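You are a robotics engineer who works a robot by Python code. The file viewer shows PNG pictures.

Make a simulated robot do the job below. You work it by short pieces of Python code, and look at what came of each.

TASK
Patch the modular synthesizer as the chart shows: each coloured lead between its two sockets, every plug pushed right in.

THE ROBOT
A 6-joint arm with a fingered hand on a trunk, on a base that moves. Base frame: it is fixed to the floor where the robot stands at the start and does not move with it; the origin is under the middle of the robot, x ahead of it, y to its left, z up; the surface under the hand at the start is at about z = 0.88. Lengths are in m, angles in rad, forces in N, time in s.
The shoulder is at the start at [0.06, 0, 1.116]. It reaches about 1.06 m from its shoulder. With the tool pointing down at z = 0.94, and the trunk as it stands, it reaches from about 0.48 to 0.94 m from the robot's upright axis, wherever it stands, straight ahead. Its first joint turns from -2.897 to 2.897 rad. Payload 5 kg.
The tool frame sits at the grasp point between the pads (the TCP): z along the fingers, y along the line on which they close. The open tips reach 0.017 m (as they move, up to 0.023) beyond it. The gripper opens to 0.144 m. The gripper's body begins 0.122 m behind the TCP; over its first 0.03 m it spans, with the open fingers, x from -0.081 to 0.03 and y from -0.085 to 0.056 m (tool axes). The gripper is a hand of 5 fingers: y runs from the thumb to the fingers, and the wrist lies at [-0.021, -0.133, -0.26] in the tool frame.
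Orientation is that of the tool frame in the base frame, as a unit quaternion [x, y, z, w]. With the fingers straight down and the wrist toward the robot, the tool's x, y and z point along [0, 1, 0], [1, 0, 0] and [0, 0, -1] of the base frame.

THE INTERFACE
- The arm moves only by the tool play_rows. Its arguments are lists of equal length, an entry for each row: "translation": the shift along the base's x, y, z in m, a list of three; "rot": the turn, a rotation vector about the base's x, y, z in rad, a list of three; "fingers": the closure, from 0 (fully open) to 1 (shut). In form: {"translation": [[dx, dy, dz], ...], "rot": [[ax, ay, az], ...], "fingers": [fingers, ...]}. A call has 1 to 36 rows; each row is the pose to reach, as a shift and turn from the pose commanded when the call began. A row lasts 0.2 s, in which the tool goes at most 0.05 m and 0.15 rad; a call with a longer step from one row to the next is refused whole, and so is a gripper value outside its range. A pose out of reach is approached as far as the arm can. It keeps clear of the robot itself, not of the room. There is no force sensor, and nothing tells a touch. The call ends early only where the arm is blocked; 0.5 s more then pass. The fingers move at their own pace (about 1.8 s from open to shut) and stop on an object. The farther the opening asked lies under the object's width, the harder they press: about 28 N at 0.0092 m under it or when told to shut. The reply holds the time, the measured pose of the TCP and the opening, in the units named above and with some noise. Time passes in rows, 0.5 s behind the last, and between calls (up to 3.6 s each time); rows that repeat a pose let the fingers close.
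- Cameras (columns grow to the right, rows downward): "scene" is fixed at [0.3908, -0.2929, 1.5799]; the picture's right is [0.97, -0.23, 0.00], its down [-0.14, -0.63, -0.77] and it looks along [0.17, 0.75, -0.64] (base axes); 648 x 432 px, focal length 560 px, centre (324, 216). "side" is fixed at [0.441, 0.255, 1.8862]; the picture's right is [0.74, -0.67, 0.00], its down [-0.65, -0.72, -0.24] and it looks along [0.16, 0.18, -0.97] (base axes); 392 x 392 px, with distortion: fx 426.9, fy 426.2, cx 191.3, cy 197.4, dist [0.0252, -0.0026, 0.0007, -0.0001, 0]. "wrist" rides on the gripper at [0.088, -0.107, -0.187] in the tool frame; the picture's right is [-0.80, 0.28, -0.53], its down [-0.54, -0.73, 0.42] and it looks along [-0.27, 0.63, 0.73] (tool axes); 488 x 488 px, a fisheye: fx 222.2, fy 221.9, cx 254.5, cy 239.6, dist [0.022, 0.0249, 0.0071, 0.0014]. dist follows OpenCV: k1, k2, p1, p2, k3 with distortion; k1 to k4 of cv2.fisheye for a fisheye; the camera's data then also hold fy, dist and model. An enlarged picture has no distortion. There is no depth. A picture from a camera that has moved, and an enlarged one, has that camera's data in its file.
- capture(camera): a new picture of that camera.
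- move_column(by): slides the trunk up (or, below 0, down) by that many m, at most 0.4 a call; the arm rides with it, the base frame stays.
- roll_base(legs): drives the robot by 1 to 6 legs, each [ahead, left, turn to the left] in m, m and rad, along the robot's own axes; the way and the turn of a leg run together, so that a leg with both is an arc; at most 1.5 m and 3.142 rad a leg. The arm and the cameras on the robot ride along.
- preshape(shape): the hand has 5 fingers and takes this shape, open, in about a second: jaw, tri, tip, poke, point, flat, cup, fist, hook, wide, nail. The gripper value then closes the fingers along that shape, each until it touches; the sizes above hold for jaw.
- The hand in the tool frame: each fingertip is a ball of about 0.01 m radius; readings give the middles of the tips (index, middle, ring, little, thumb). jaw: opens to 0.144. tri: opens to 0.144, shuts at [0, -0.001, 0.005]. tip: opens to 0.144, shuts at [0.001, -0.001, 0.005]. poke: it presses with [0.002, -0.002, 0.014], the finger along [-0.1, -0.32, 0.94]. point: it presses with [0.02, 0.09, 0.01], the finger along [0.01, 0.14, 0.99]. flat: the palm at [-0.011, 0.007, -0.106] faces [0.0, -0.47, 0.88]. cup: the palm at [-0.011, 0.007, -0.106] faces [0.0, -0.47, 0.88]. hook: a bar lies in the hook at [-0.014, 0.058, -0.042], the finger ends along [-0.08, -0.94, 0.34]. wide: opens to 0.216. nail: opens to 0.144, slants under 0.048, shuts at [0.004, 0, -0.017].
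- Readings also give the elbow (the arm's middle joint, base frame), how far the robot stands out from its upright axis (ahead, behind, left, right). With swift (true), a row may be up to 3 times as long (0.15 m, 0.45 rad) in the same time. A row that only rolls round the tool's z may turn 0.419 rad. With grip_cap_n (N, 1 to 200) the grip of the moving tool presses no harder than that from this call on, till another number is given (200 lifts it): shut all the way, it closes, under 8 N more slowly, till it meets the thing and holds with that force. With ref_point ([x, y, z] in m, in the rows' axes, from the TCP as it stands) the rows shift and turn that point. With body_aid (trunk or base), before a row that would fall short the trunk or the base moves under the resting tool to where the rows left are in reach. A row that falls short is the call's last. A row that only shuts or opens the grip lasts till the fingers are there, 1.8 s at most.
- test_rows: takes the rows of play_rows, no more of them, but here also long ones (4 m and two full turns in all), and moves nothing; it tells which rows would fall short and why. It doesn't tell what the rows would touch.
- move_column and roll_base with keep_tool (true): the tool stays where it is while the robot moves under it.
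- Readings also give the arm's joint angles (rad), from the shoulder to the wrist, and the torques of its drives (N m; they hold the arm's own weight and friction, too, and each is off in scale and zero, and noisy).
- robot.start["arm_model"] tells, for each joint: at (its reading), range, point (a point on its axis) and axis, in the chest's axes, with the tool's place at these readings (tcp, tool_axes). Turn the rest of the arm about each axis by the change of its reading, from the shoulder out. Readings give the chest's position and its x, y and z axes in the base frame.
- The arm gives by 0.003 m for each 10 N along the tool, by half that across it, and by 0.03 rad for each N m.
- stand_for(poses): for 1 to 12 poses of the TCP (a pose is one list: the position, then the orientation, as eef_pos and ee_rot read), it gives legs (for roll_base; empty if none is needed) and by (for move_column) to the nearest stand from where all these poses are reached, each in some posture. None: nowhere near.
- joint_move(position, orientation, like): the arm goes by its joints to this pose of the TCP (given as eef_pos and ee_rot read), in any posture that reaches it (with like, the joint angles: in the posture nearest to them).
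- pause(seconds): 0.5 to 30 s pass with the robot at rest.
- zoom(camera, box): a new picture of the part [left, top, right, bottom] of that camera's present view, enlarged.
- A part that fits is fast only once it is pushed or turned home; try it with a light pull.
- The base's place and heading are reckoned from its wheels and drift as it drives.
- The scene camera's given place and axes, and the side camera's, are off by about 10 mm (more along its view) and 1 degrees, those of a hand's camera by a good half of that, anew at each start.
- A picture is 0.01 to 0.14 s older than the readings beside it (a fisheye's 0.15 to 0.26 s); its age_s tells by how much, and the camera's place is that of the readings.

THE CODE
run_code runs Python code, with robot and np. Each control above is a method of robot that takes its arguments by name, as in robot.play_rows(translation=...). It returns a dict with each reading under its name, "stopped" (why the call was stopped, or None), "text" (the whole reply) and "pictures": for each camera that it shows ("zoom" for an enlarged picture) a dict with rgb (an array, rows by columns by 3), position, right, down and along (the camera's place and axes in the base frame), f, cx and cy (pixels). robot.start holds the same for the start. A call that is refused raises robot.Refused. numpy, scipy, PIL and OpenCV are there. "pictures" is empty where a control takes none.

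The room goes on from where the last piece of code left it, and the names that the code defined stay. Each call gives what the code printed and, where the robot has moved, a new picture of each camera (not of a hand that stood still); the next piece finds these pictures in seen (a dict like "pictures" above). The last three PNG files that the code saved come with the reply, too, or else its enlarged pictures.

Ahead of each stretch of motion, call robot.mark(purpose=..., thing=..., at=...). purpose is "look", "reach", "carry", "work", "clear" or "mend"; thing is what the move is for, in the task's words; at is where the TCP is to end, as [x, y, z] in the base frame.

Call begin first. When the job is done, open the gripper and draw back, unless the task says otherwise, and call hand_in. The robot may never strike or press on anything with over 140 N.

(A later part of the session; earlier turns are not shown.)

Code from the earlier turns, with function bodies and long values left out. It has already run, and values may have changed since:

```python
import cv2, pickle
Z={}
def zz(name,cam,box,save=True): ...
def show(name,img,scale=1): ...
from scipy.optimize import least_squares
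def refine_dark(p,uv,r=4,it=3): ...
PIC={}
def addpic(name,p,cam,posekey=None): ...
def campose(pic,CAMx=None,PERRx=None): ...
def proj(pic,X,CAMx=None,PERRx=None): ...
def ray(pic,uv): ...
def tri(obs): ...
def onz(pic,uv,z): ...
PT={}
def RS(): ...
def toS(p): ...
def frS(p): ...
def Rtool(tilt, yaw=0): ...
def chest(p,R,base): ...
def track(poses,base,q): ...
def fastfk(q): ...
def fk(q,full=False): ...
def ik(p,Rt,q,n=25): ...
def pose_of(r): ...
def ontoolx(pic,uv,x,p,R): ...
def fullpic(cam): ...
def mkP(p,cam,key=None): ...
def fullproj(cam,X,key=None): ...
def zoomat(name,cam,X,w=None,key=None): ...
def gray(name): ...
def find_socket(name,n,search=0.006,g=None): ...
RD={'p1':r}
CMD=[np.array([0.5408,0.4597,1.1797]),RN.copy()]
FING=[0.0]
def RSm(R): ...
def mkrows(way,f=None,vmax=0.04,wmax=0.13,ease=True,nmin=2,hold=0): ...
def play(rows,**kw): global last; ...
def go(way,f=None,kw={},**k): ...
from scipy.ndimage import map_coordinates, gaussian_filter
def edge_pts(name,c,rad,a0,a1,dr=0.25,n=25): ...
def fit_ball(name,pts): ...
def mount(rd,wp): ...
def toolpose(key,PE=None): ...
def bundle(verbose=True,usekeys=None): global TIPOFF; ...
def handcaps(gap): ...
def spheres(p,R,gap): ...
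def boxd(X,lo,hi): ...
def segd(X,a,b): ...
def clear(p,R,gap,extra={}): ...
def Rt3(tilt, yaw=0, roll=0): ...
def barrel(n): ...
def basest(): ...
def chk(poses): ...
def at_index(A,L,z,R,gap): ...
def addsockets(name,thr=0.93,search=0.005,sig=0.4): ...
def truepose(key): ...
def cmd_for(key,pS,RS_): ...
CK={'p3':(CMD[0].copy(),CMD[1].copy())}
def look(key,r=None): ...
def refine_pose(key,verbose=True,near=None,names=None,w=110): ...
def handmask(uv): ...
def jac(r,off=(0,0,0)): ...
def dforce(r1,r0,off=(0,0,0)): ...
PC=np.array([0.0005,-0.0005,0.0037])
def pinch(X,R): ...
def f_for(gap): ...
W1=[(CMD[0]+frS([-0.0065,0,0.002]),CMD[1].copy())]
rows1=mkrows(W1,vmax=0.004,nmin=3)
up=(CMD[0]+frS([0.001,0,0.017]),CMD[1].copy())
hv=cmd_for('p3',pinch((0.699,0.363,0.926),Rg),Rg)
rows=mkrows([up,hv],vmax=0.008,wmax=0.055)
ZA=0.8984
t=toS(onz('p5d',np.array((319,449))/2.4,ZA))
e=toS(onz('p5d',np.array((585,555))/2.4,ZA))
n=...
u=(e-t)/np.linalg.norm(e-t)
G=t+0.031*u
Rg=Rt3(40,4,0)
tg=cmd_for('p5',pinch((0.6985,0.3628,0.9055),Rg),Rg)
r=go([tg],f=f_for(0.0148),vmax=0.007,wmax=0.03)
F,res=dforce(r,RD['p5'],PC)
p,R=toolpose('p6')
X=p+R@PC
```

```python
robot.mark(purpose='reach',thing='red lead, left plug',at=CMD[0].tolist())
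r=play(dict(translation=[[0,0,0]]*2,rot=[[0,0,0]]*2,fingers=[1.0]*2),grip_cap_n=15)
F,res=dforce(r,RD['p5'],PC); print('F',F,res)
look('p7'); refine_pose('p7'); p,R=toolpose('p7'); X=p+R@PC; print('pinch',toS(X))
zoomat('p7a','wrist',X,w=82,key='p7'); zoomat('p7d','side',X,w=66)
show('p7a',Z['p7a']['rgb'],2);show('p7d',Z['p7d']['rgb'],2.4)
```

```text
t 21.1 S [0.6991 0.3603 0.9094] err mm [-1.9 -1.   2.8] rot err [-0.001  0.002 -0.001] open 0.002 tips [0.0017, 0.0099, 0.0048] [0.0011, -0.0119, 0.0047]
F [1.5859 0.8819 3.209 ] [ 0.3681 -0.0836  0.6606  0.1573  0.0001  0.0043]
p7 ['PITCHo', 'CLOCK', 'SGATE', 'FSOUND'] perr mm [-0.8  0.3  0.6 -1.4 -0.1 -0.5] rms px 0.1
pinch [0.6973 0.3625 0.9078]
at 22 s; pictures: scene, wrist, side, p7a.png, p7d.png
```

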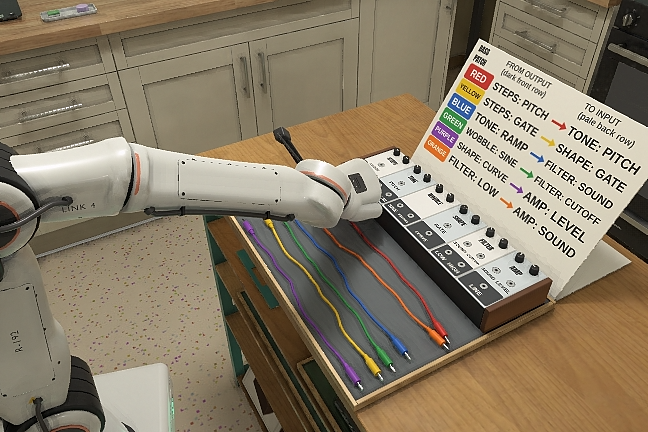

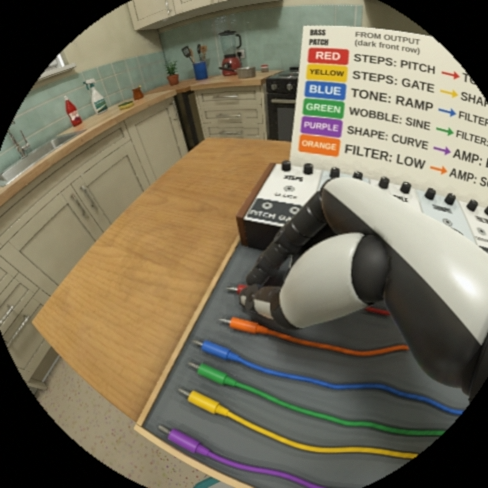

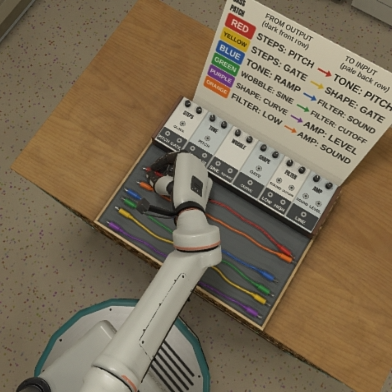

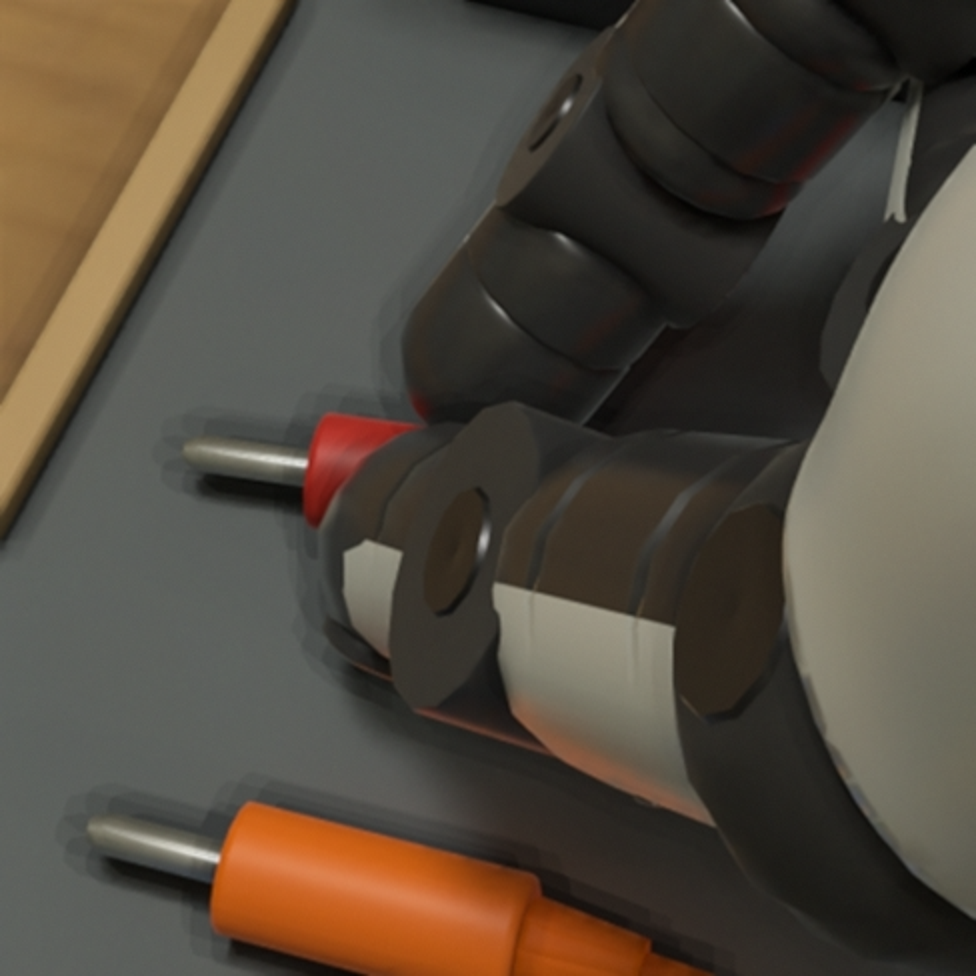

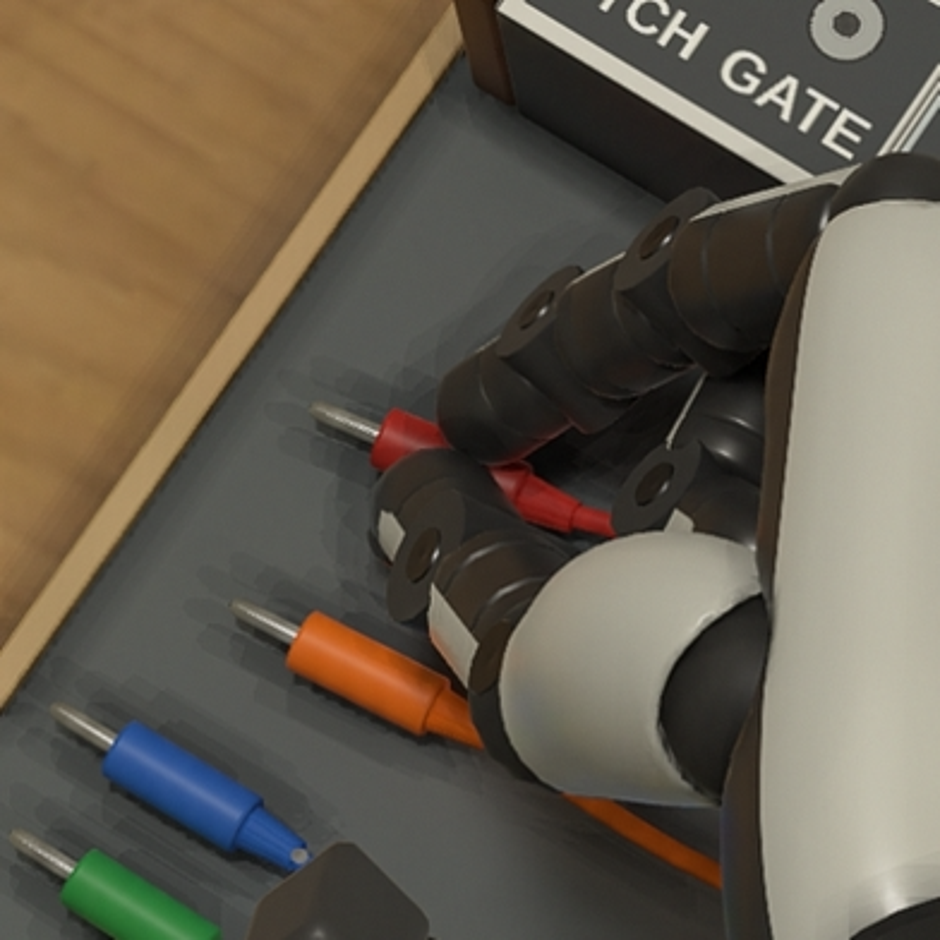

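```python
robot.mark(purpose='carry',thing='red lead, left plug',at=(CMD[0]+[0,0,0.025]).tolist())
r=go([(CMD[0]+[0,0,0.025],CMD[1].copy())],vmax=0.006)
look('p8'); refine_pose('p8'); p,R=toolpose('p8'); X=p+R@PC; print('pinch',toS(X))
zoomat('p8a','wrist',X,w=82,key='p8'); zoomat('p8d','side',X,w=66)
show('p8a',Z['p8a']['rgb'],2);show('p8d',Z['p8d']['rgb'],2.4)
```

```text
t 23.2 S [0.7    0.3584 0.9313] err mm [-1.  -2.9 -0.3] rot err [-0.002  0.     0.002] open 0.0 tips [0.0031, 0.0063, 0.0052] [0.0011, -0.0079, 0.0033]
p8 ['PITCHo', 'CLOCK'] perr mm [-1.2  0.7  0.4  0.7  0.4  0.2] rms px 0.12
pinch [0.6988 0.3624 0.9299]
at 23 s; pictures: scene, wrist, side, p8a.png, p8d.png
```

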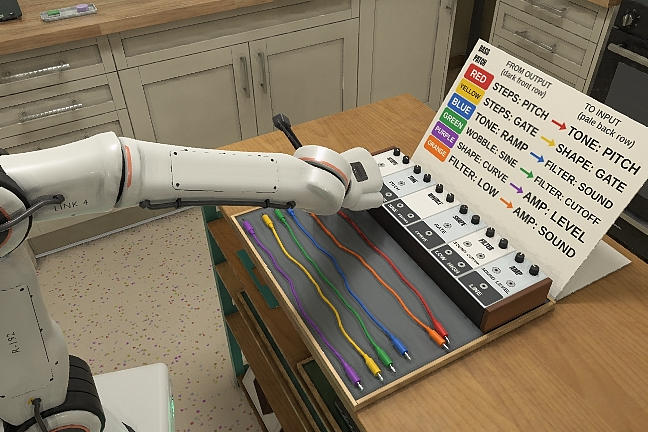

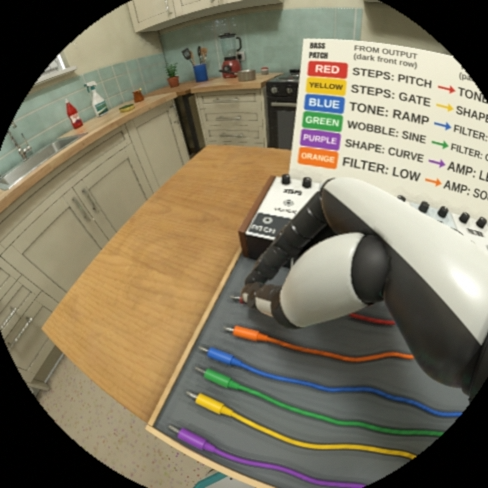

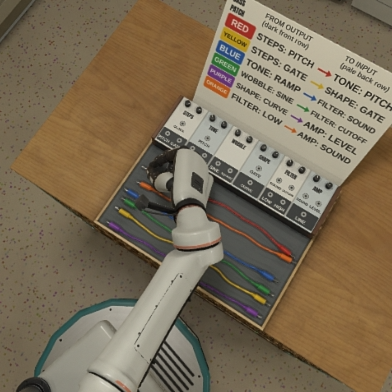

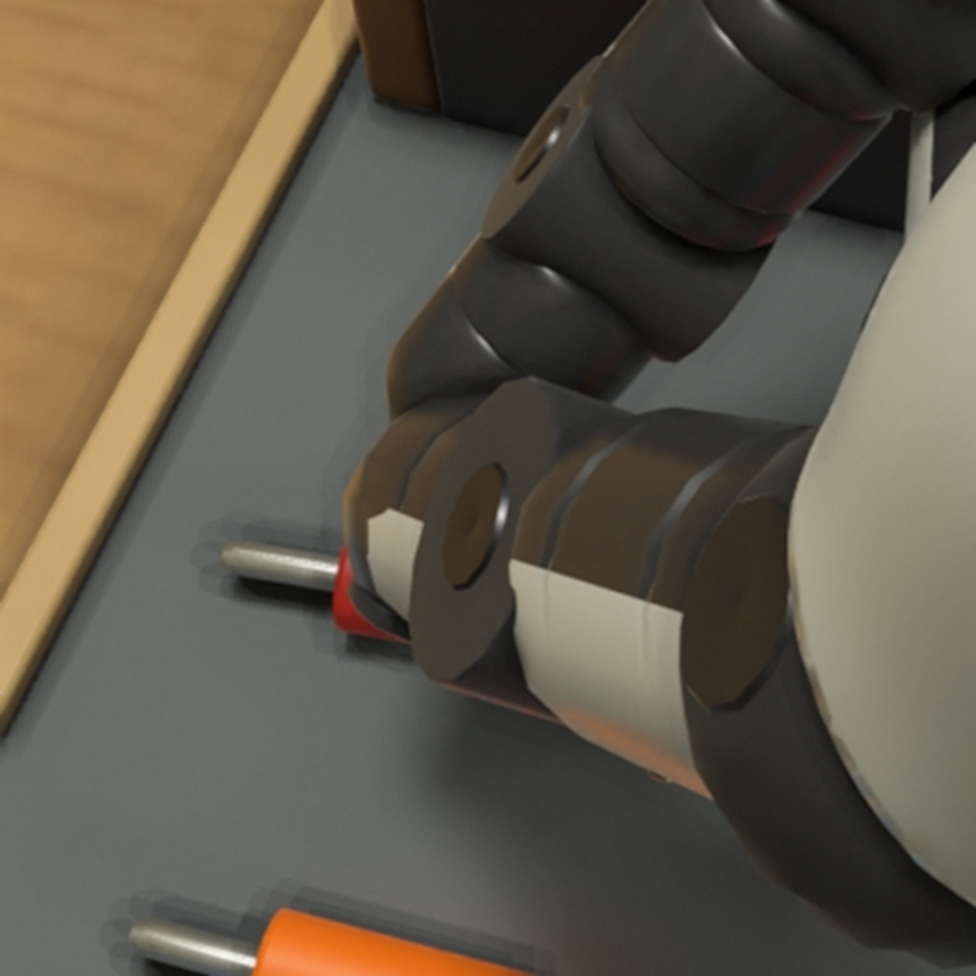

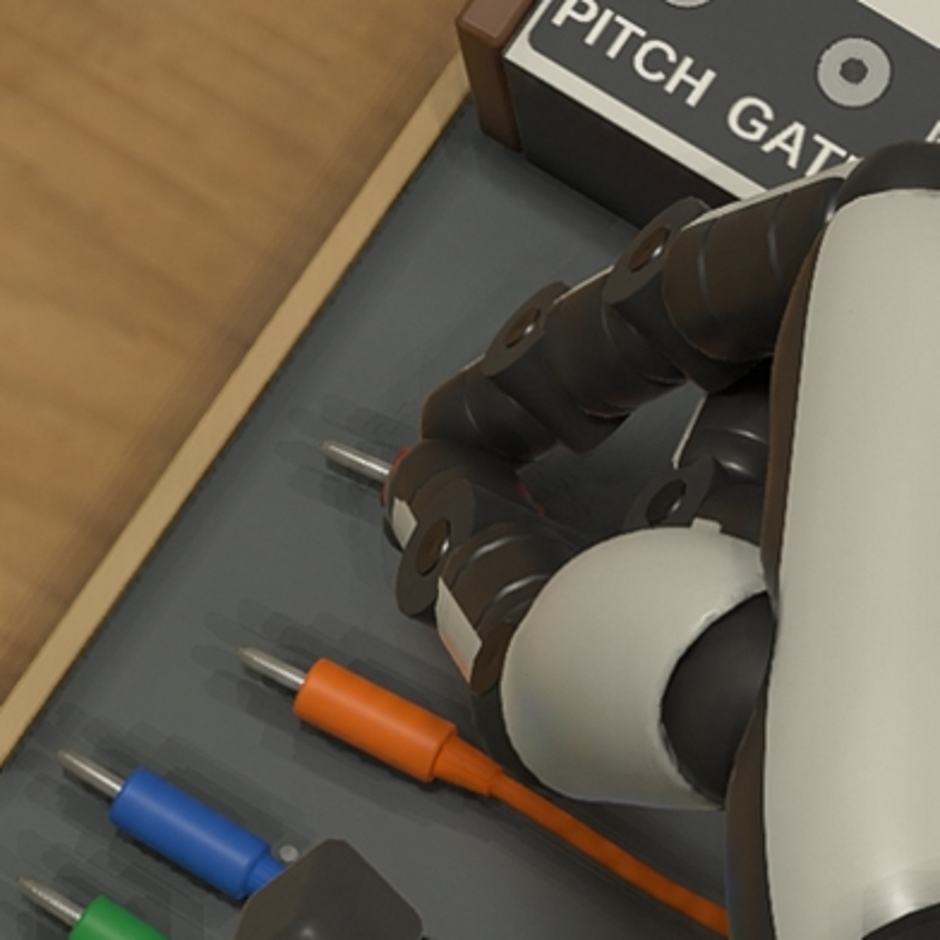

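```python
Rh=Rt3(5,4,0)
tg=cmd_for('p8',np.array([0.69,0.355,0.98]),Rh)
robot.mark(purpose='mend',thing='red lead, left plug',at=tg[0].tolist())
r=go([(CMD[0]+frS([-0.003,0,0.025]),CMD[1].copy()),tg],f=0.6,vmax=0.025)
r=robot.preshape(shape='nail'); last=r; FING[0]=0.0; print(r['fingertips'],r['opening'])
r=play(dict(translation=[[0,0,0]],rot=[[0,0,0]],fingers=[f_for(0.022)]),grip_cap_n=200); print(r['fingertips'])
look('p9'); refine_pose('p9'); p,R=toolpose('p9'); X=p+R@[0,0,-0.02]
zoomat('p9a','wrist',X,w=100,key='p9'); zoomat('p9d','side',X,w=66); zoomat('p9s','scene',X)
show('p9a',Z['p9a']['rgb'],2);show('p9d',Z['p9d']['rgb'],2.4);show('p9s',Z['p9s']['rgb'],1.6)
```

```text
t 25.7 S [0.691  0.3552 0.9802] err mm [-0.5 -1.5  1. ] rot err [-0.    -0.003 -0.   ] open 0.0588 tips [-0.0005, 0.0391, 0.0058] [-0.0004, -0.0406, 0.004]
[[0.0006, 0.0814, 0.0041], [-0.0125, -0.0048, -0.0674], [-0.0348, -0.0093, -0.079], [-0.0525, -0.0118, -0.0875], [0.0005, -0.0825, 0.0027]] 0.1384
t 29.3 S [0.691  0.3552 0.98  ] err mm [-0.4 -1.4  0.8] rot err [-0. -0. -0.] open 0.0215 tips [0.0034, 0.0191, -0.0171] [0.0025, -0.0218, -0.0178]
[[0.0034, 0.0191, -0.0171], [-0.0121, -0.0065, -0.0686], [-0.0364, -0.0096, -0.0802], [-0.0509, -0.0104, -0.0891], [0.0025, -0.0218, -0.0178]]
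p9 ['PITCHo', 'CLOCK', 'LOW', 'HIGH'] perr mm [-0.9 -0.2  1.  -1.1 -0.8 -0.8] rms px 0.06
at 29 s; pictures: scene, wrist, side, p9a.png, p9d.png, p9s.png
```

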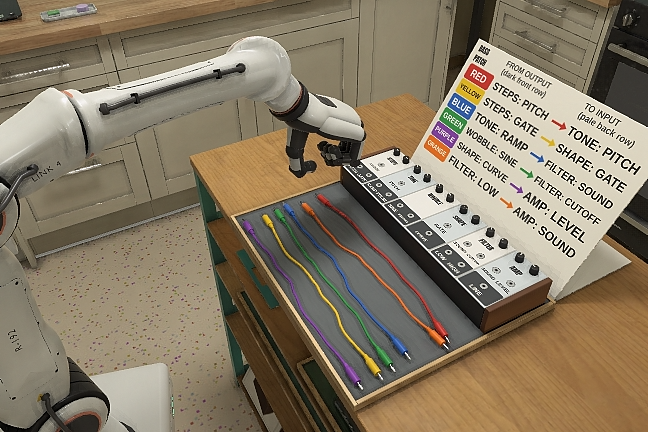

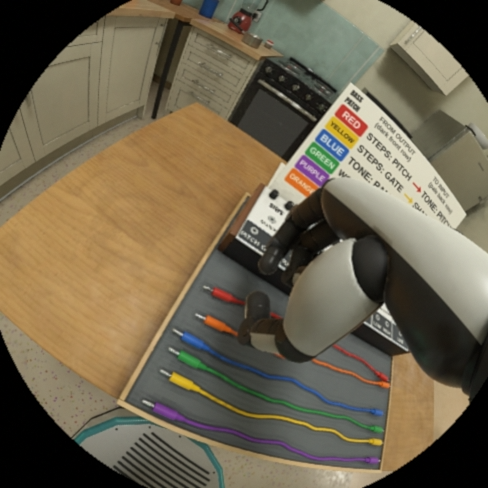

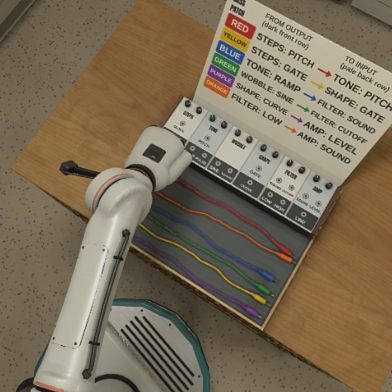

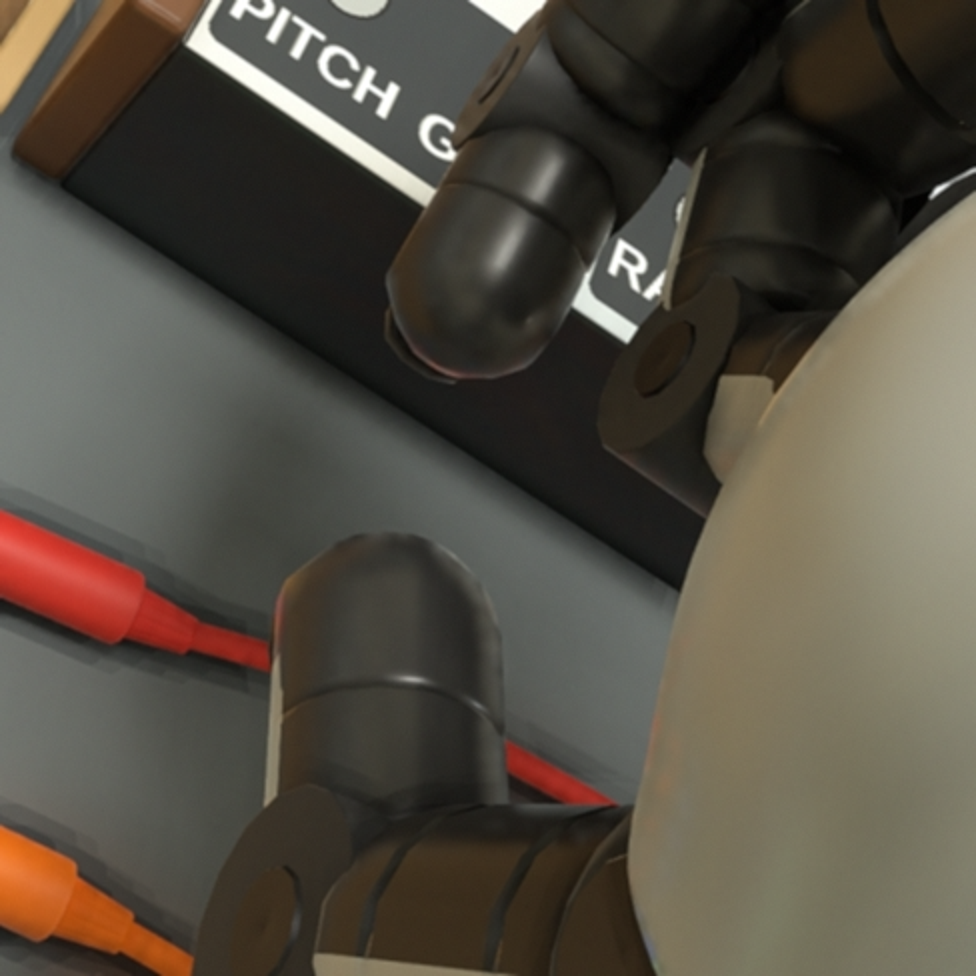

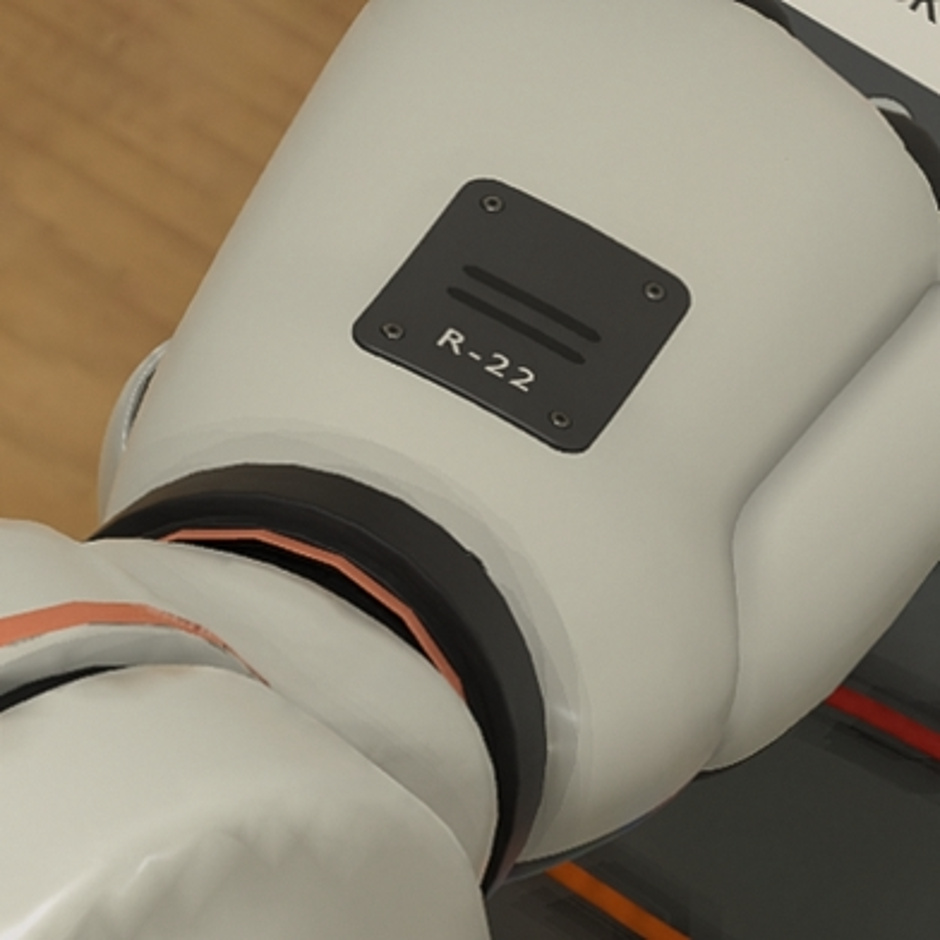

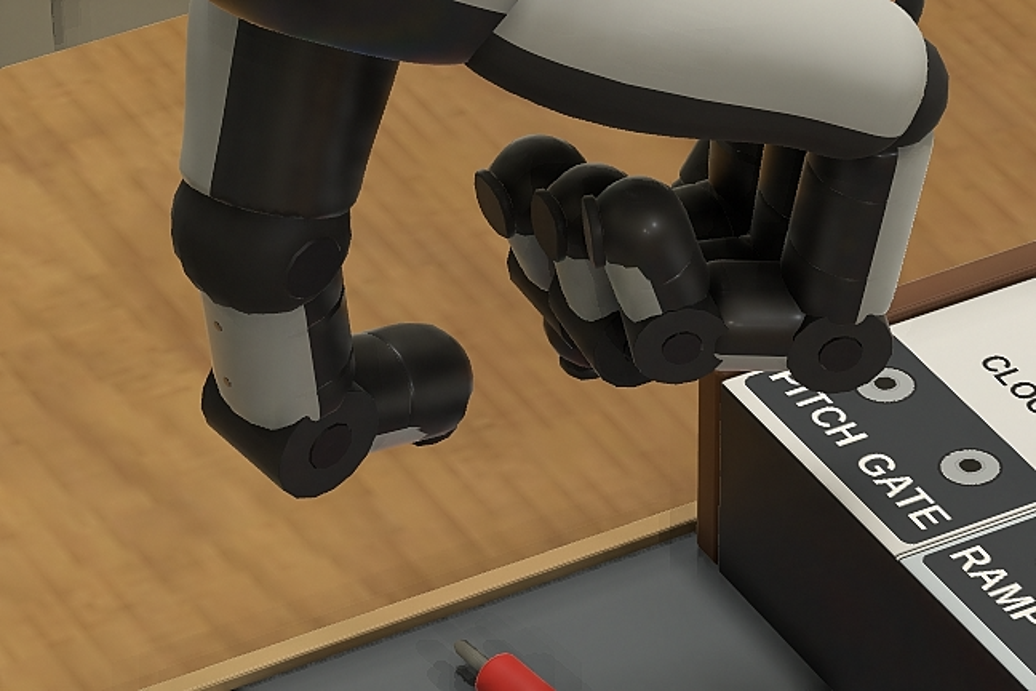

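```python
def handcaps(gap):
    yi=0.0183+(gap-0.0195)*0.42; yt=-0.0211-(gap-0.0195)*0.45
    it=np.array([0.0012,yi,0.005]); iD=np.array([0.002,yi+0.016,-0.0107]); iP=np.array([0.007,0.0443+(yi-0.0183)*0.7,-0.0483]); iM=np.array([0.012,0.036,-0.098])
    tt=np.array([0.0003,yt,0.004]); tI=np.array([-0.001,yt-0.013,-0.0225]); tM=np.array([0.004,-0.047,-0.075]); tB=np.array([0.008,-0.05,-0.13])
    C={'i1':(it,iD,0.0093,0.0108),'i2':(iD,iP,0.0108,0.012),'i3':(iP,iM,0.012,0.013),'t1':(tt,tI,0.0108,0.0135),'t2':(tI,tM,0.0135,0.016),'t3':(tM,tB,0.018,0.022)}
    for n,tip,D,P_,M in [('m',(-0.0115,-0.0047,-0.0665),(-0.0125,0.0065,-0.044),(-0.012,0.0405,-0.036),(-0.012,0.038,-0.093)),('r',(-0.035,-0.0107,-0.079),(-0.036,0.001,-0.056),(-0.037,0.035,-0.046),(-0.036,0.036,-0.1)),('l',(-0.0527,-0.012,-0.088),(-0.055,-0.007,-0.065),(-0.057,0.022,-0.057),(-0.06,0.031,-0.113))]:
        C[n+'1']=(np.array(tip),np.array(D),0.0095,0.0105); C[n+'2']=(np.array(D),np.array(P_),0.011,0.012); C[n+'3']=(np.array(P_),np.array(M),0.012,0.013)
    C['palm']=(np.array([-0.063,0.025,-0.115]),np.array([-0.045,-0.055,-0.17]),0.019,0.024)
    C['cam']=(np.array([0.088,-0.107,-0.187]),np.array([0.094,-0.12,-0.202]),0.02,0.02)
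    return C
zoomat('p9t','scene',frS([0.698,0.37,ZA])); zoomat('p9w','wrist',frS([0.698,0.37,ZA]),w=82,key='p9')
show('p9t',Z['p9t']['rgb'],1.6); show('p9w',Z['p9w']['rgb'],2)
for tilt in (20,25,30,35,40):
    Rg=Rt3(tilt,8,4); print(tilt,clear(pinch([0.6985,0.363,0.9058],Rg),Rg,0.0145))
chk([(np.array([0.7,0.36,0.91]),Rt3(25,8,4)),(np.array([0.74,0.37,1.02]),Rt3(-20,4,0)),(np.array([0.787,0.385,0.98]),Rt3(-65,0,0))])
```

```text
20 {'synth': (np.float64(1.6), 'm3'), 'tray': (np.float64(14.0), 'i20'), 'knob': (np.float64(108.0), 'r3')}
25 {'synth': (np.float64(0.8), 'm3'), 'tray': (np.float64(13.7), 'i20'), 'knob': (np.float64(106.9), 'r3')}
30 {'synth': (np.float64(0.3), 'm3'), 'tray': (np.float64(13.2), 'i20'), 'knob': (np.float64(105.6), 'r3')}
35 {'synth': (np.float64(-0.8), 'r3'), 'tray': (np.float64(12.6), 'i20'), 'knob': (np.float64(103.6), 'r3')}
40 {'synth': (np.float64(-2.2), 'r3'), 'tray': (np.float64(9.0), 'l2'), 'knob': (np.float64(102.4), 'r3')}
[0.7  0.36 0.91] [-0.4   0.03  1.88  0.36  0.81 -0.4 ] err 0.0 sv 0.087
[0.74 0.37 1.02] [-0.82  0.21  1.36 -0.99  1.36  0.11] err 0.0 sv 0.088
[0.787 0.385 0.98 ] [-1.01  0.72  1.01 -1.83  1.9  -0.17] err 0.0 sv 0.075
at 29 s; pictures: p9t.png, p9w.png
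```

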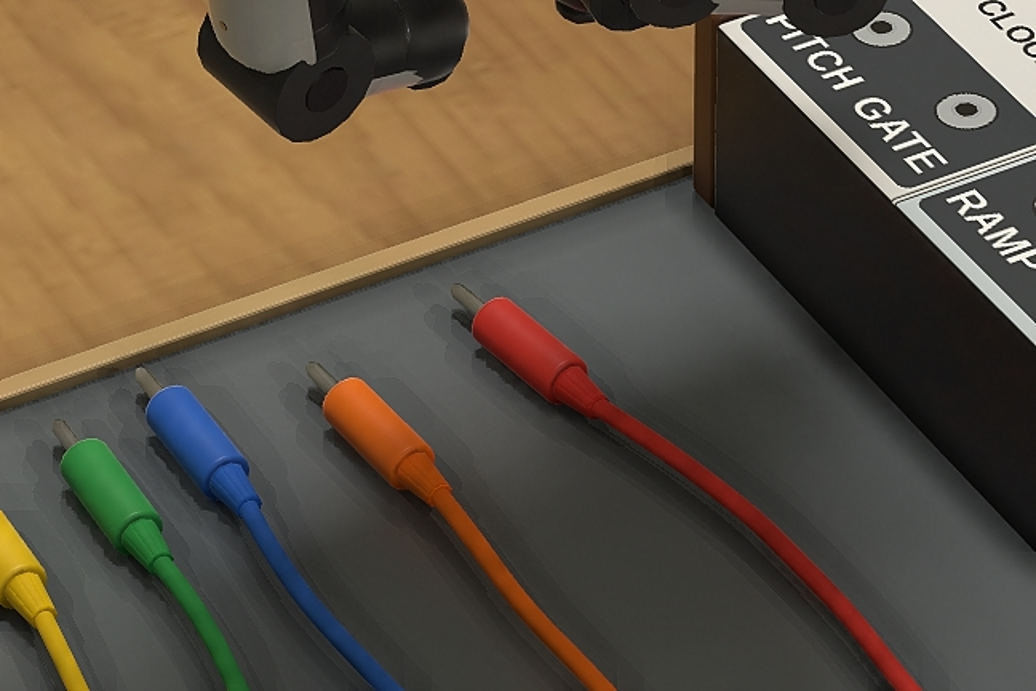

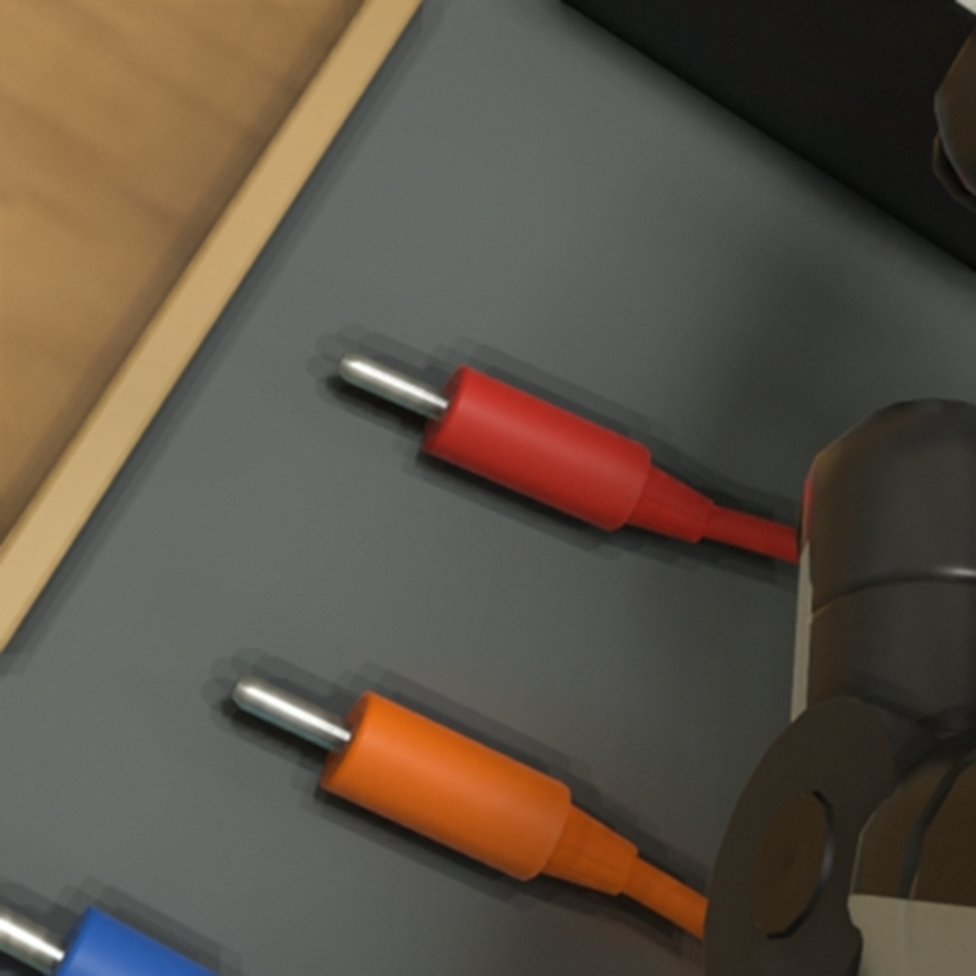

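```python
DIM=dict(s1=0.013,s2=0.039,s3=0.049,rb=0.0056,r2=0.0043,r3=0.0028,rp=0.00175)
HUE={'r':1,'o':11,'y':24,'g':63,'b':109,'p':140}
def colmask(rgb,c,tol=None):
    h=cv2.cvtColor(np.ascontiguousarray(rgb).astype(np.uint8).reshape(-1,1,3),cv2.COLOR_RGB2HSV).reshape(np.shape(rgb)).astype(float)
    dh=np.abs((h[...,0]-HUE[c]+90)%180-90)
    return (dh<(tol or {'r':6,'o':5,'y':7}.get(c,16)))&(h[...,1]>{'o':185,'y':165,'r':135}.get(c,100))&(h[...,2]>40)
def sil(T,u,C,D=DIM,pin=True):
    """silhouette samples: points, outward directions, kind"""
    v=C-T; v=v-u*(v@u); dist=np.linalg.norm(v); v=v/dist; w=np.cross(u,v)
    X=[];N=[];K=[]
    def side(ss,rs,k):
        for s,r_ in zip(ss,rs):
            for sg in (1,-1):
                n=sg*w*np.sqrt(1-(r_/dist)**2)+v*r_/dist; X.append(T+u*s+n*r_); N.append(n); K.append(k)
    side(np.linspace(D['s1']+.001,D['s2']-.001,16),[D['rb']]*16,0)
    side(np.linspace(D['s2']+.003,D['s3']-.001,5),np.interp(np.linspace(.003,.009,5),[0,.01],[D['r2'],D['r3']]),1)
    if pin: side(np.linspace(.003,D['s1']-.002,8),[D['rp']]*8,3)
    for s,sg in ((D['s1'],-1),(D['s2'],1)):
        facing=((C-(T+u*s))@u)*sg>0
        for a in np.radians([-72,-64,-56,-48,-40,-32,32,40,48,56,64,72] if sg<0 else [-72,-62,62,72]):
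            n=np.cos(a)*v*(-1 if facing else 1)+np.sin(a)*w
            X.append(T+u*s+n*(D['rb']-0.0001)); N.append(sg*u*0.8+n*0.6*abs(np.sin(a))); K.append(2)
    return np.array(X),np.array(N),np.array(K)
def occluded(X,C,hand):
    if hand is None: return np.zeros(len(X),bool)
    S,rr=hand; d=C-X; L=np.linalg.norm(d,axis=1); d=d/L[:,None]
    rel=S[None]-X[:,None]; t=np.clip((rel*d[:,None]).sum(-1),0,None)
    dist=np.linalg.norm(rel-t[...,None]*d[:,None],axis=-1)
    return ((dist<rr[None]+0.0003)&(t<L[:,None]-0.04)&(t>0)).any(1)
def plug_edges(name,T,u,c,rng,hand=None,D=DIM,pin=False):
    C=campose(name)[1]; X,N,K=sil(T,u,C,D,pin); uv=proj(name,X); n2=proj(name,X+N*1e-4)-uv; n2/=np.linalg.norm(n2,axis=1)[:,None]
    im=Z[name].setdefault('sm',gaussian_filter(Z[name]['rgb'].astype(float),(0.6,0.6,0)))
    ppm=PIC[name]['f']/(((T-C)@campose(name)[0])[2])/1000; R_=max(2.0,rng*ppm); tt=np.arange(-R_-3,R_+3.01,0.25)
    occ=occluded(X,C,hand); out=[]
    for i in range(len(X)):
        if occ[i] or not(R_+4<uv[i,0]<im.shape[1]-R_-4 and R_+4<uv[i,1]<im.shape[0]-R_-4): continue
        pts=uv[i]+tt[:,None]*n2[i]; pr=np.stack([map_coordinates(im[...,k],[pts[:,1]-.5,pts[:,0]-.5],order=1) for k in range(3)],-1)
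        ok=np.abs(tt)<=R_
        if K[i]<3:
            m=colmask(pr,c).astype(float); ch=pr-pr.mean(1,keepdims=True)
            if m.sum()<4: continue
            ref=ch[m>0].mean(0); ref/=np.linalg.norm(ref); sig=ch@ref
            inner=np.roll(m,8); outer=1-np.roll(m,-10)
            gq=-np.gradient(gaussian_filter(sig,2))*4; sc=gq*inner*outer*ok; j=sc.argmax()
            if sc[j]<3: continue
            a,b=max(j-9,0),min(j+9,len(tt)-1); lvl=(sig[a]+sig[b])/2; seg=sig[a:b+1]; k=np.where((seg[:-1]>=lvl)&(seg[1:]<lvl))[0]
            if len(k)==0: continue
            k=k[0]; t_=tt[a+k]+0.25*(seg[k]-lvl)/(seg[k]-seg[k+1])
        else:
            gq=np.linalg.norm(np.gradient(gaussian_filter(pr,(2,0)),axis=0),axis=1)*4*ok; j=gq.argmax()
            if gq[j]<12: continue
            t_=tt[j]
        out.append((i,uv[i]+t_*n2[i],n2[i],ppm))
    return out
def fit_plug(names,T,u,c,hand=None,flat=None,pts=[],rngs=(2.0,1.0,0.6,0.5),prior=0.004,extra=None,verbose=True):
    """T tip, u unit axis from tip to cable (base frame). pts: (pic,uv,s) hand-picked axis points"""
    T=np.array(T,float);u=np.array(u,float)/np.linalg.norm(u); M0=T+u*0.026; u0=u.copy()
    a=np.cross(u,[0.3,0.5,0.81]); a/=np.linalg.norm(a); b=np.cross(u,a); x=np.zeros(5)
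    def un(x):
        uu=u0+a*x[3]/0.02+b*x[4]/0.02; uu/=np.linalg.norm(uu); return M0+x[:3]-uu*0.026,uu
    for rng in rngs:
        T,u=un(x); E={n:plug_edges(n,T,u,c,rng,hand) for n in names}
        def res(x):
            T,u=un(x); r=[x/prior]
            for n,e in E.items():
                if not e: continue
                X,_,_=sil(T,u,campose(n)[1],DIM,False); uv=proj(n,X[[q[0] for q in e]])
                r.append(((uv-np.array([q[1] for q in e]))*np.array([q[2] for q in e])).sum(1)/e[0][3]/0.15)
            for n,uv,s in pts:
                Cn=campose(n); ppm=PIC[n]['f']/(((T-Cn[1])@Cn[0])[2])/1000; r.append((proj(n,T+u*s)-uv)/ppm/0.1)
            if flat is not None: r.append(np.array([(T+u*.013)[2]-flat,(T+u*.039)[2]-flat])/0.0002)
            if extra: r.append(extra(T,u))
            return np.concatenate(r)
        s=least_squares(res,x,x_scale=0.001,loss='cauchy',f_scale=max(1.5,rng*3)); x=s.x
    T,u=un(x); cov=np.linalg.inv(s.jac.T@s.jac); sd=np.sqrt(np.diag(cov))
    global LASTE; LASTE=E
    if verbose: print('fit',{n:len(e) for n,e in E.items()},'med',round(np.median(np.abs(s.fun[5:]))*0.15,2),'mm; tip',toS(T),'u',toS(u),'sd mm',np.round(sd*1000,2))
    return T,u
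def overlay(name,T,u,crop=0.035,size=420,marks=[],E=None,ctr=None):
    Rc,C,P=campose(name); ctr=T+u*0.022 if ctr is None else ctr; c=proj(name,ctr); ppm=P['f']/(((ctr-C)@Rc)[2]); h=crop*ppm; s=size/(2*h)
    Mx=np.array([[s,0,(0.5-c[0]+h)*s-0.5],[0,s,(0.5-c[1]+h)*s-0.5]]); im=cv2.warpAffine(np.ascontiguousarray(Z[name]['rgb']),Mx,(size,size),flags=cv2.INTER_CUBIC)
    def pt(uv,col,r=1): cv2.circle(im,tuple(int(round(v*16)) for v in ((uv-c+h)*s-0.5)),int(r*16),col,-1,cv2.LINE_AA,4)
    if T is not None:
        X,_,_=sil(T,u,C)
        for q in proj(name,X): pt(q,(0,255,255),0.6)
        pt(proj(name,T),(255,0,255),1.3)
    for q in (E or {}).get(name,[]): pt(q[1],(255,255,255),0.6)
    for X,col in marks: pt(proj(name,X),col,1.5)
    return im
def montage(name,ims): show(name,np.concatenate(ims,1))
T=onz('p9w',np.array((340,368))/2,ZA); e=onz('p9w',np.array((708,524))/2,ZA)
T,u=fit_plug(['p9w','p9t'],T,e-T,'r'); montage('m',[overlay(n,T,u,E=LASTE) for n in ['p9w','p9t']])
def yaw_of(u,side): 
    s=-toS(u)*(1 if side=='L' else -1); return np.degrees(np.arctan2(-s[0],s[1]))
print(yaw_of(u,'L'))
for n in ['p9w','p9t']:
    X,_,K=sil(T,u,campose(n)[1],DIM,False); uv=proj(n,X)
    for k in (0,1,2): print(n,k,np.round(np.median([((q[1]-uv[q[0]])@q[2])/q[3] for q in LASTE[n] if K[q[0]]==k]),2),end='; ')
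```

```text
fit {'p9w': 58, 'p9t': 58} med 0.18 mm; tip [0.6956 0.3929 0.8991] u [ 0.1699 -0.9839 -0.0554] sd mm [0.08 0.06 0.12 0.33 0.2 ]
9.798223444033152
p9w 0 -0.17; p9w 1 -0.27; p9w 2 -0.09; p9t 0 -0.2; p9t 1 -0.2; p9t 2 -0.03;
at 29 s; pictures: m.png
```

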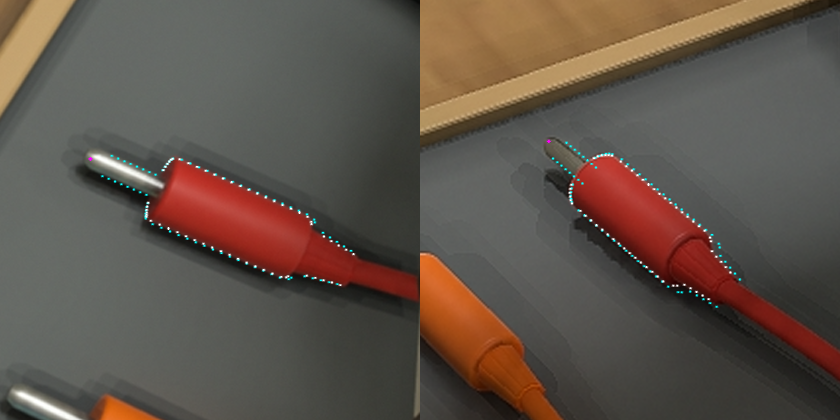

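```python
DIM.update(rb=0.00545,r2=0.0041,r3=0.0026)
PL={}
zoomat('p9u','scene',PT['gLe']); zoomat('p9x','wrist',(PT['gLe']+PT['gLt'])/2,w=100,key='p9'); zoomat('p9y','side',PT['gLe'],w=66)
PL['rL']=fit_plug(['p9w','p9t'],T,u,'r')
PL['oL']=fit_plug(['p9w','p9t'],PT['oLt'],PT['oLe']-PT['oLt'],'o')
for c in 'bgy': PL[c+'L']=fit_plug(['p9x','p9u'],PT[c+'Lt'],PT[c+'Le']-PT[c+'Lt'],c)
for k,(T,u) in PL.items(): print(k,'front z',round((T+u*.013)[2],4),'rear z',round((T+u*.039)[2],4),'yaw',round(yaw_of(u,'L'),1))
p,R=toolpose('p9')
print('bottom corner',toS(tri([('p9t',np.array((717,212))/1.6),('p9a',np.array((64,181))/2)])),'top corner',toS(tri([('p9t',np.array((719,27))/1.6),('p9a',np.array((185,45))/2)])))
for name,s,c,rad,a0,a1,fi in [('p9a',2,(390,643),110,190,340,4),('p9s',1.6,(418,378),55,270,400,4),('p9a',2,(484,287),93,20,90,0)]:
    pts=edge_pts(name,np.array(c)/s,rad/s,a0,a1,0.12); cc,ang,e=fit_ball(name,pts)
    X=p+R@RD['p9']['fingertips'][fi]; dist=np.linalg.norm(X-campose(name)[1])
    print(name,cc*s,'r',round(dist*np.sin(ang),4),round(e,2),(cc-proj(name,X))*dist/PIC[name]['f']*1000)
print('thumb IP',ontoolx('p9s',np.array((332,447))/1.6,-0.011,p,R),ontoolx('p9a',np.array((268,925))/2,0.012,p,R))
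for n,uv,x in [('littlePIP',(842,354),-0.064),('littleDIP',(683,349),-0.062)]: print(n,ontoolx('p9s',np.array(uv)/1.6,x,p,R))
```

```text
fit {'p9w': 58, 'p9t': 58} med 0.11 mm; tip [0.6958 0.3931 0.8989] u [ 0.1617 -0.9858 -0.0461] sd mm [0.06 0.06 0.1  0.27 0.18]
fit {'p9w': 55, 'p9t': 58} med 0.1 mm; tip [0.6586 0.3855 0.8976] u [ 0.0814 -0.9967 -0.0061] sd mm [0.05 0.09 0.09 0.2  0.17]
fit {'p9x': 58, 'p9u': 55} med 0.2 mm; tip [0.6271 0.3997 0.8996] u [ 0.0271 -0.9966 -0.0777] sd mm [0.05 0.1  0.13 0.23 0.25]
fit {'p9x': 58, 'p9u': 54} med 0.16 mm; tip [0.6055 0.3931 0.8995] u [ 0.0013 -0.9969 -0.079 ] sd mm [0.03 0.09 0.11 0.15 0.2 ]
fit {'p9x': 58, 'p9u': 58} med 0.12 mm; tip [0.5789 0.3909 0.8977] u [-0.0039 -1.     -0.0064] sd mm [0.03 0.11 0.08 0.1  0.14]
rL front z 0.8983 rear z 0.8971 yaw 9.3
oL front z 0.8975 rear z 0.8974 yaw 4.7
bL front z 0.8986 rear z 0.8966 yaw 1.6
gL front z 0.8985 rear z 0.8964 yaw 0.1
yL front z 0.8976 rear z 0.8975 yaw -0.2
bottom corner [0.7595 0.3943 0.8939] top corner [0.7589 0.3939 0.942 ]
p9a [385.246  644.1775] r 0.0105 0.76 [-0.1937  0.2216]
p9s [415.183  381.5555] r 0.0109 0.28 [ 0.2964 -0.5223]
p9a [476.5148 284.2111] r 0.0097 0.19 [-0.227  -1.9199]
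thumb IP [-0.011  -0.0479 -0.0235] [ 0.012  -0.0547 -0.03  ]
littlePIP [-0.064   0.027  -0.0524]
littleDIP [-0.062  -0.0071 -0.0662]
at 29 s; pictures: 105_zoom.png, 106_zoom.png, 107_zoom.png
```

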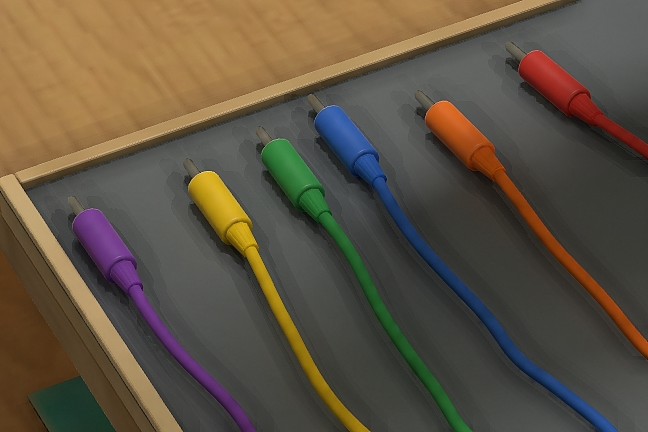

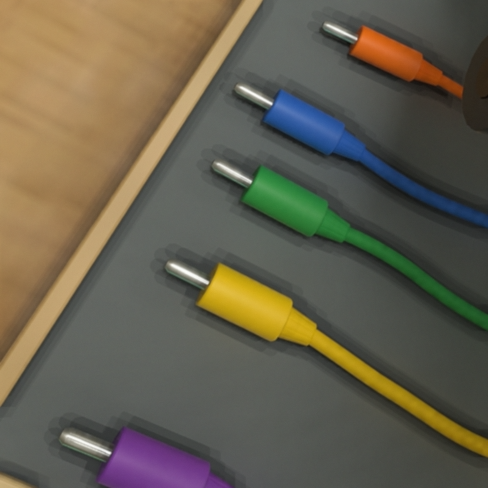

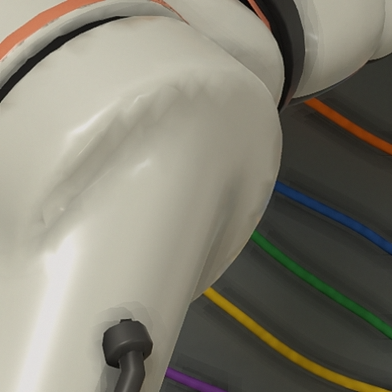

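```python
ZT=0.892; ZA=0.8975
PC=np.array([0.001,-0.0005,0.0045])
T,u=PL['rL']; G=toS(T+u*0.030)
Rg=Rt3(24,9,3); Pg=pinch([G[0]-0.002,G[1],0.9035],Rg)
print(G,clear(Pg+[0,0,0.001],Rg,0.016))
robot.mark(purpose='mend',thing='red lead, left plug',at=frS(Pg).tolist())
r=robot.preshape(shape='tip'); last=r; FING[0]=0.0
hv=cmd_for('p9',Pg+[0,0,0.02],Rg); hv0=cmd_for('p9',Pg+[-0.002,0,0.062],Rg)
rows=mkrows([hv0],f=f_for(0.016),wmax=0.05); n=len(rows['rot']); print(n)
r=play(rows)
r=go([hv],vmax=0.015); r0=r
look('p10'); refine_pose('p10'); p,R=toolpose('p10'); print('pinch',toS(p+R@PC))
tg=cmd_for('p10',Pg,Rg)
r=go([tg],vmax=0.006); print('F',*dforce(r,r0,PC))
look('p11'); refine_pose('p11'); p,R=toolpose('p11'); X=p+R@PC
print('pinch',toS(X),'index',toS(p+R@r['fingertips'][0]),'thumb',toS(p+R@r['fingertips'][4]))
zoomat('p11a','wrist',X,w=82,key='p11'); zoomat('p11s','scene',X)
T,u=fit_plug(['p11a'],*PL['rL'],'r',flat=0.8977); print(yaw_of(u,'L'))
montage('m',[overlay(n,T,u,size=520) for n in ['p11a','p11s']])
```

```text
[0.7006 0.3635 0.8975] {'synth': (np.float64(1.0), 'm3'), 'tray': (np.float64(14.2), 'i20'), 'knob': (np.float64(106.8), 'r3')}
9
t 32.7 S [0.6986 0.361  0.9683] err mm [-1.2 -1.3 -0.2] rot err [-0.003  0.004 -0.005] open 0.0183 tips [0.0009, 0.0175, 0.0045] [-0.0002, -0.0205, 0.0036]
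t 34.2 S [0.7006 0.3611 0.9256] err mm [-1.2 -1.2 -0.9] rot err [-0.003  0.004 -0.005] open 0.0178 tips [0.0009, 0.0175, 0.0045] [0.0005, -0.0194, 0.0037]
p10 ['PITCHo'] perr mm [-0.4 -0.3 -0.5 -0.3  0.6 -0.1] rms px 0.01
pinch [0.6991 0.3642 0.9237]
t 35.6 S [0.7015 0.3612 0.9183] err mm [ 0.2 -0.5 12. ] rot err [-0.017 -0.05   0.001] open 0.0178 tips [0.0009, 0.0175, 0.0045] [0.0005, -0.0194, 0.0037]
F [ 5.3964  1.7437 18.4696] [ 2.5499 -1.1509  2.9262  0.3143 -0.07    0.8468]
p11 ['PITCHo'] perr mm [-0.4 -0.5 -0.7 -0.5  0.8 -0.2] rms px 0.02
pinch [0.7022 0.3629 0.9139] index [0.72   0.3657 0.9138] thumb [0.6837 0.3591 0.9145]
fit {'p11a': 36} med 0.06 mm; tip [0.6977 0.393  0.8976] u [ 0.1324 -0.9912  0.0027] sd mm [0.08 0.07 0.15 0.23 0.15]
7.607024447622618
at 36 s; pictures: scene, wrist, side, m.png
```

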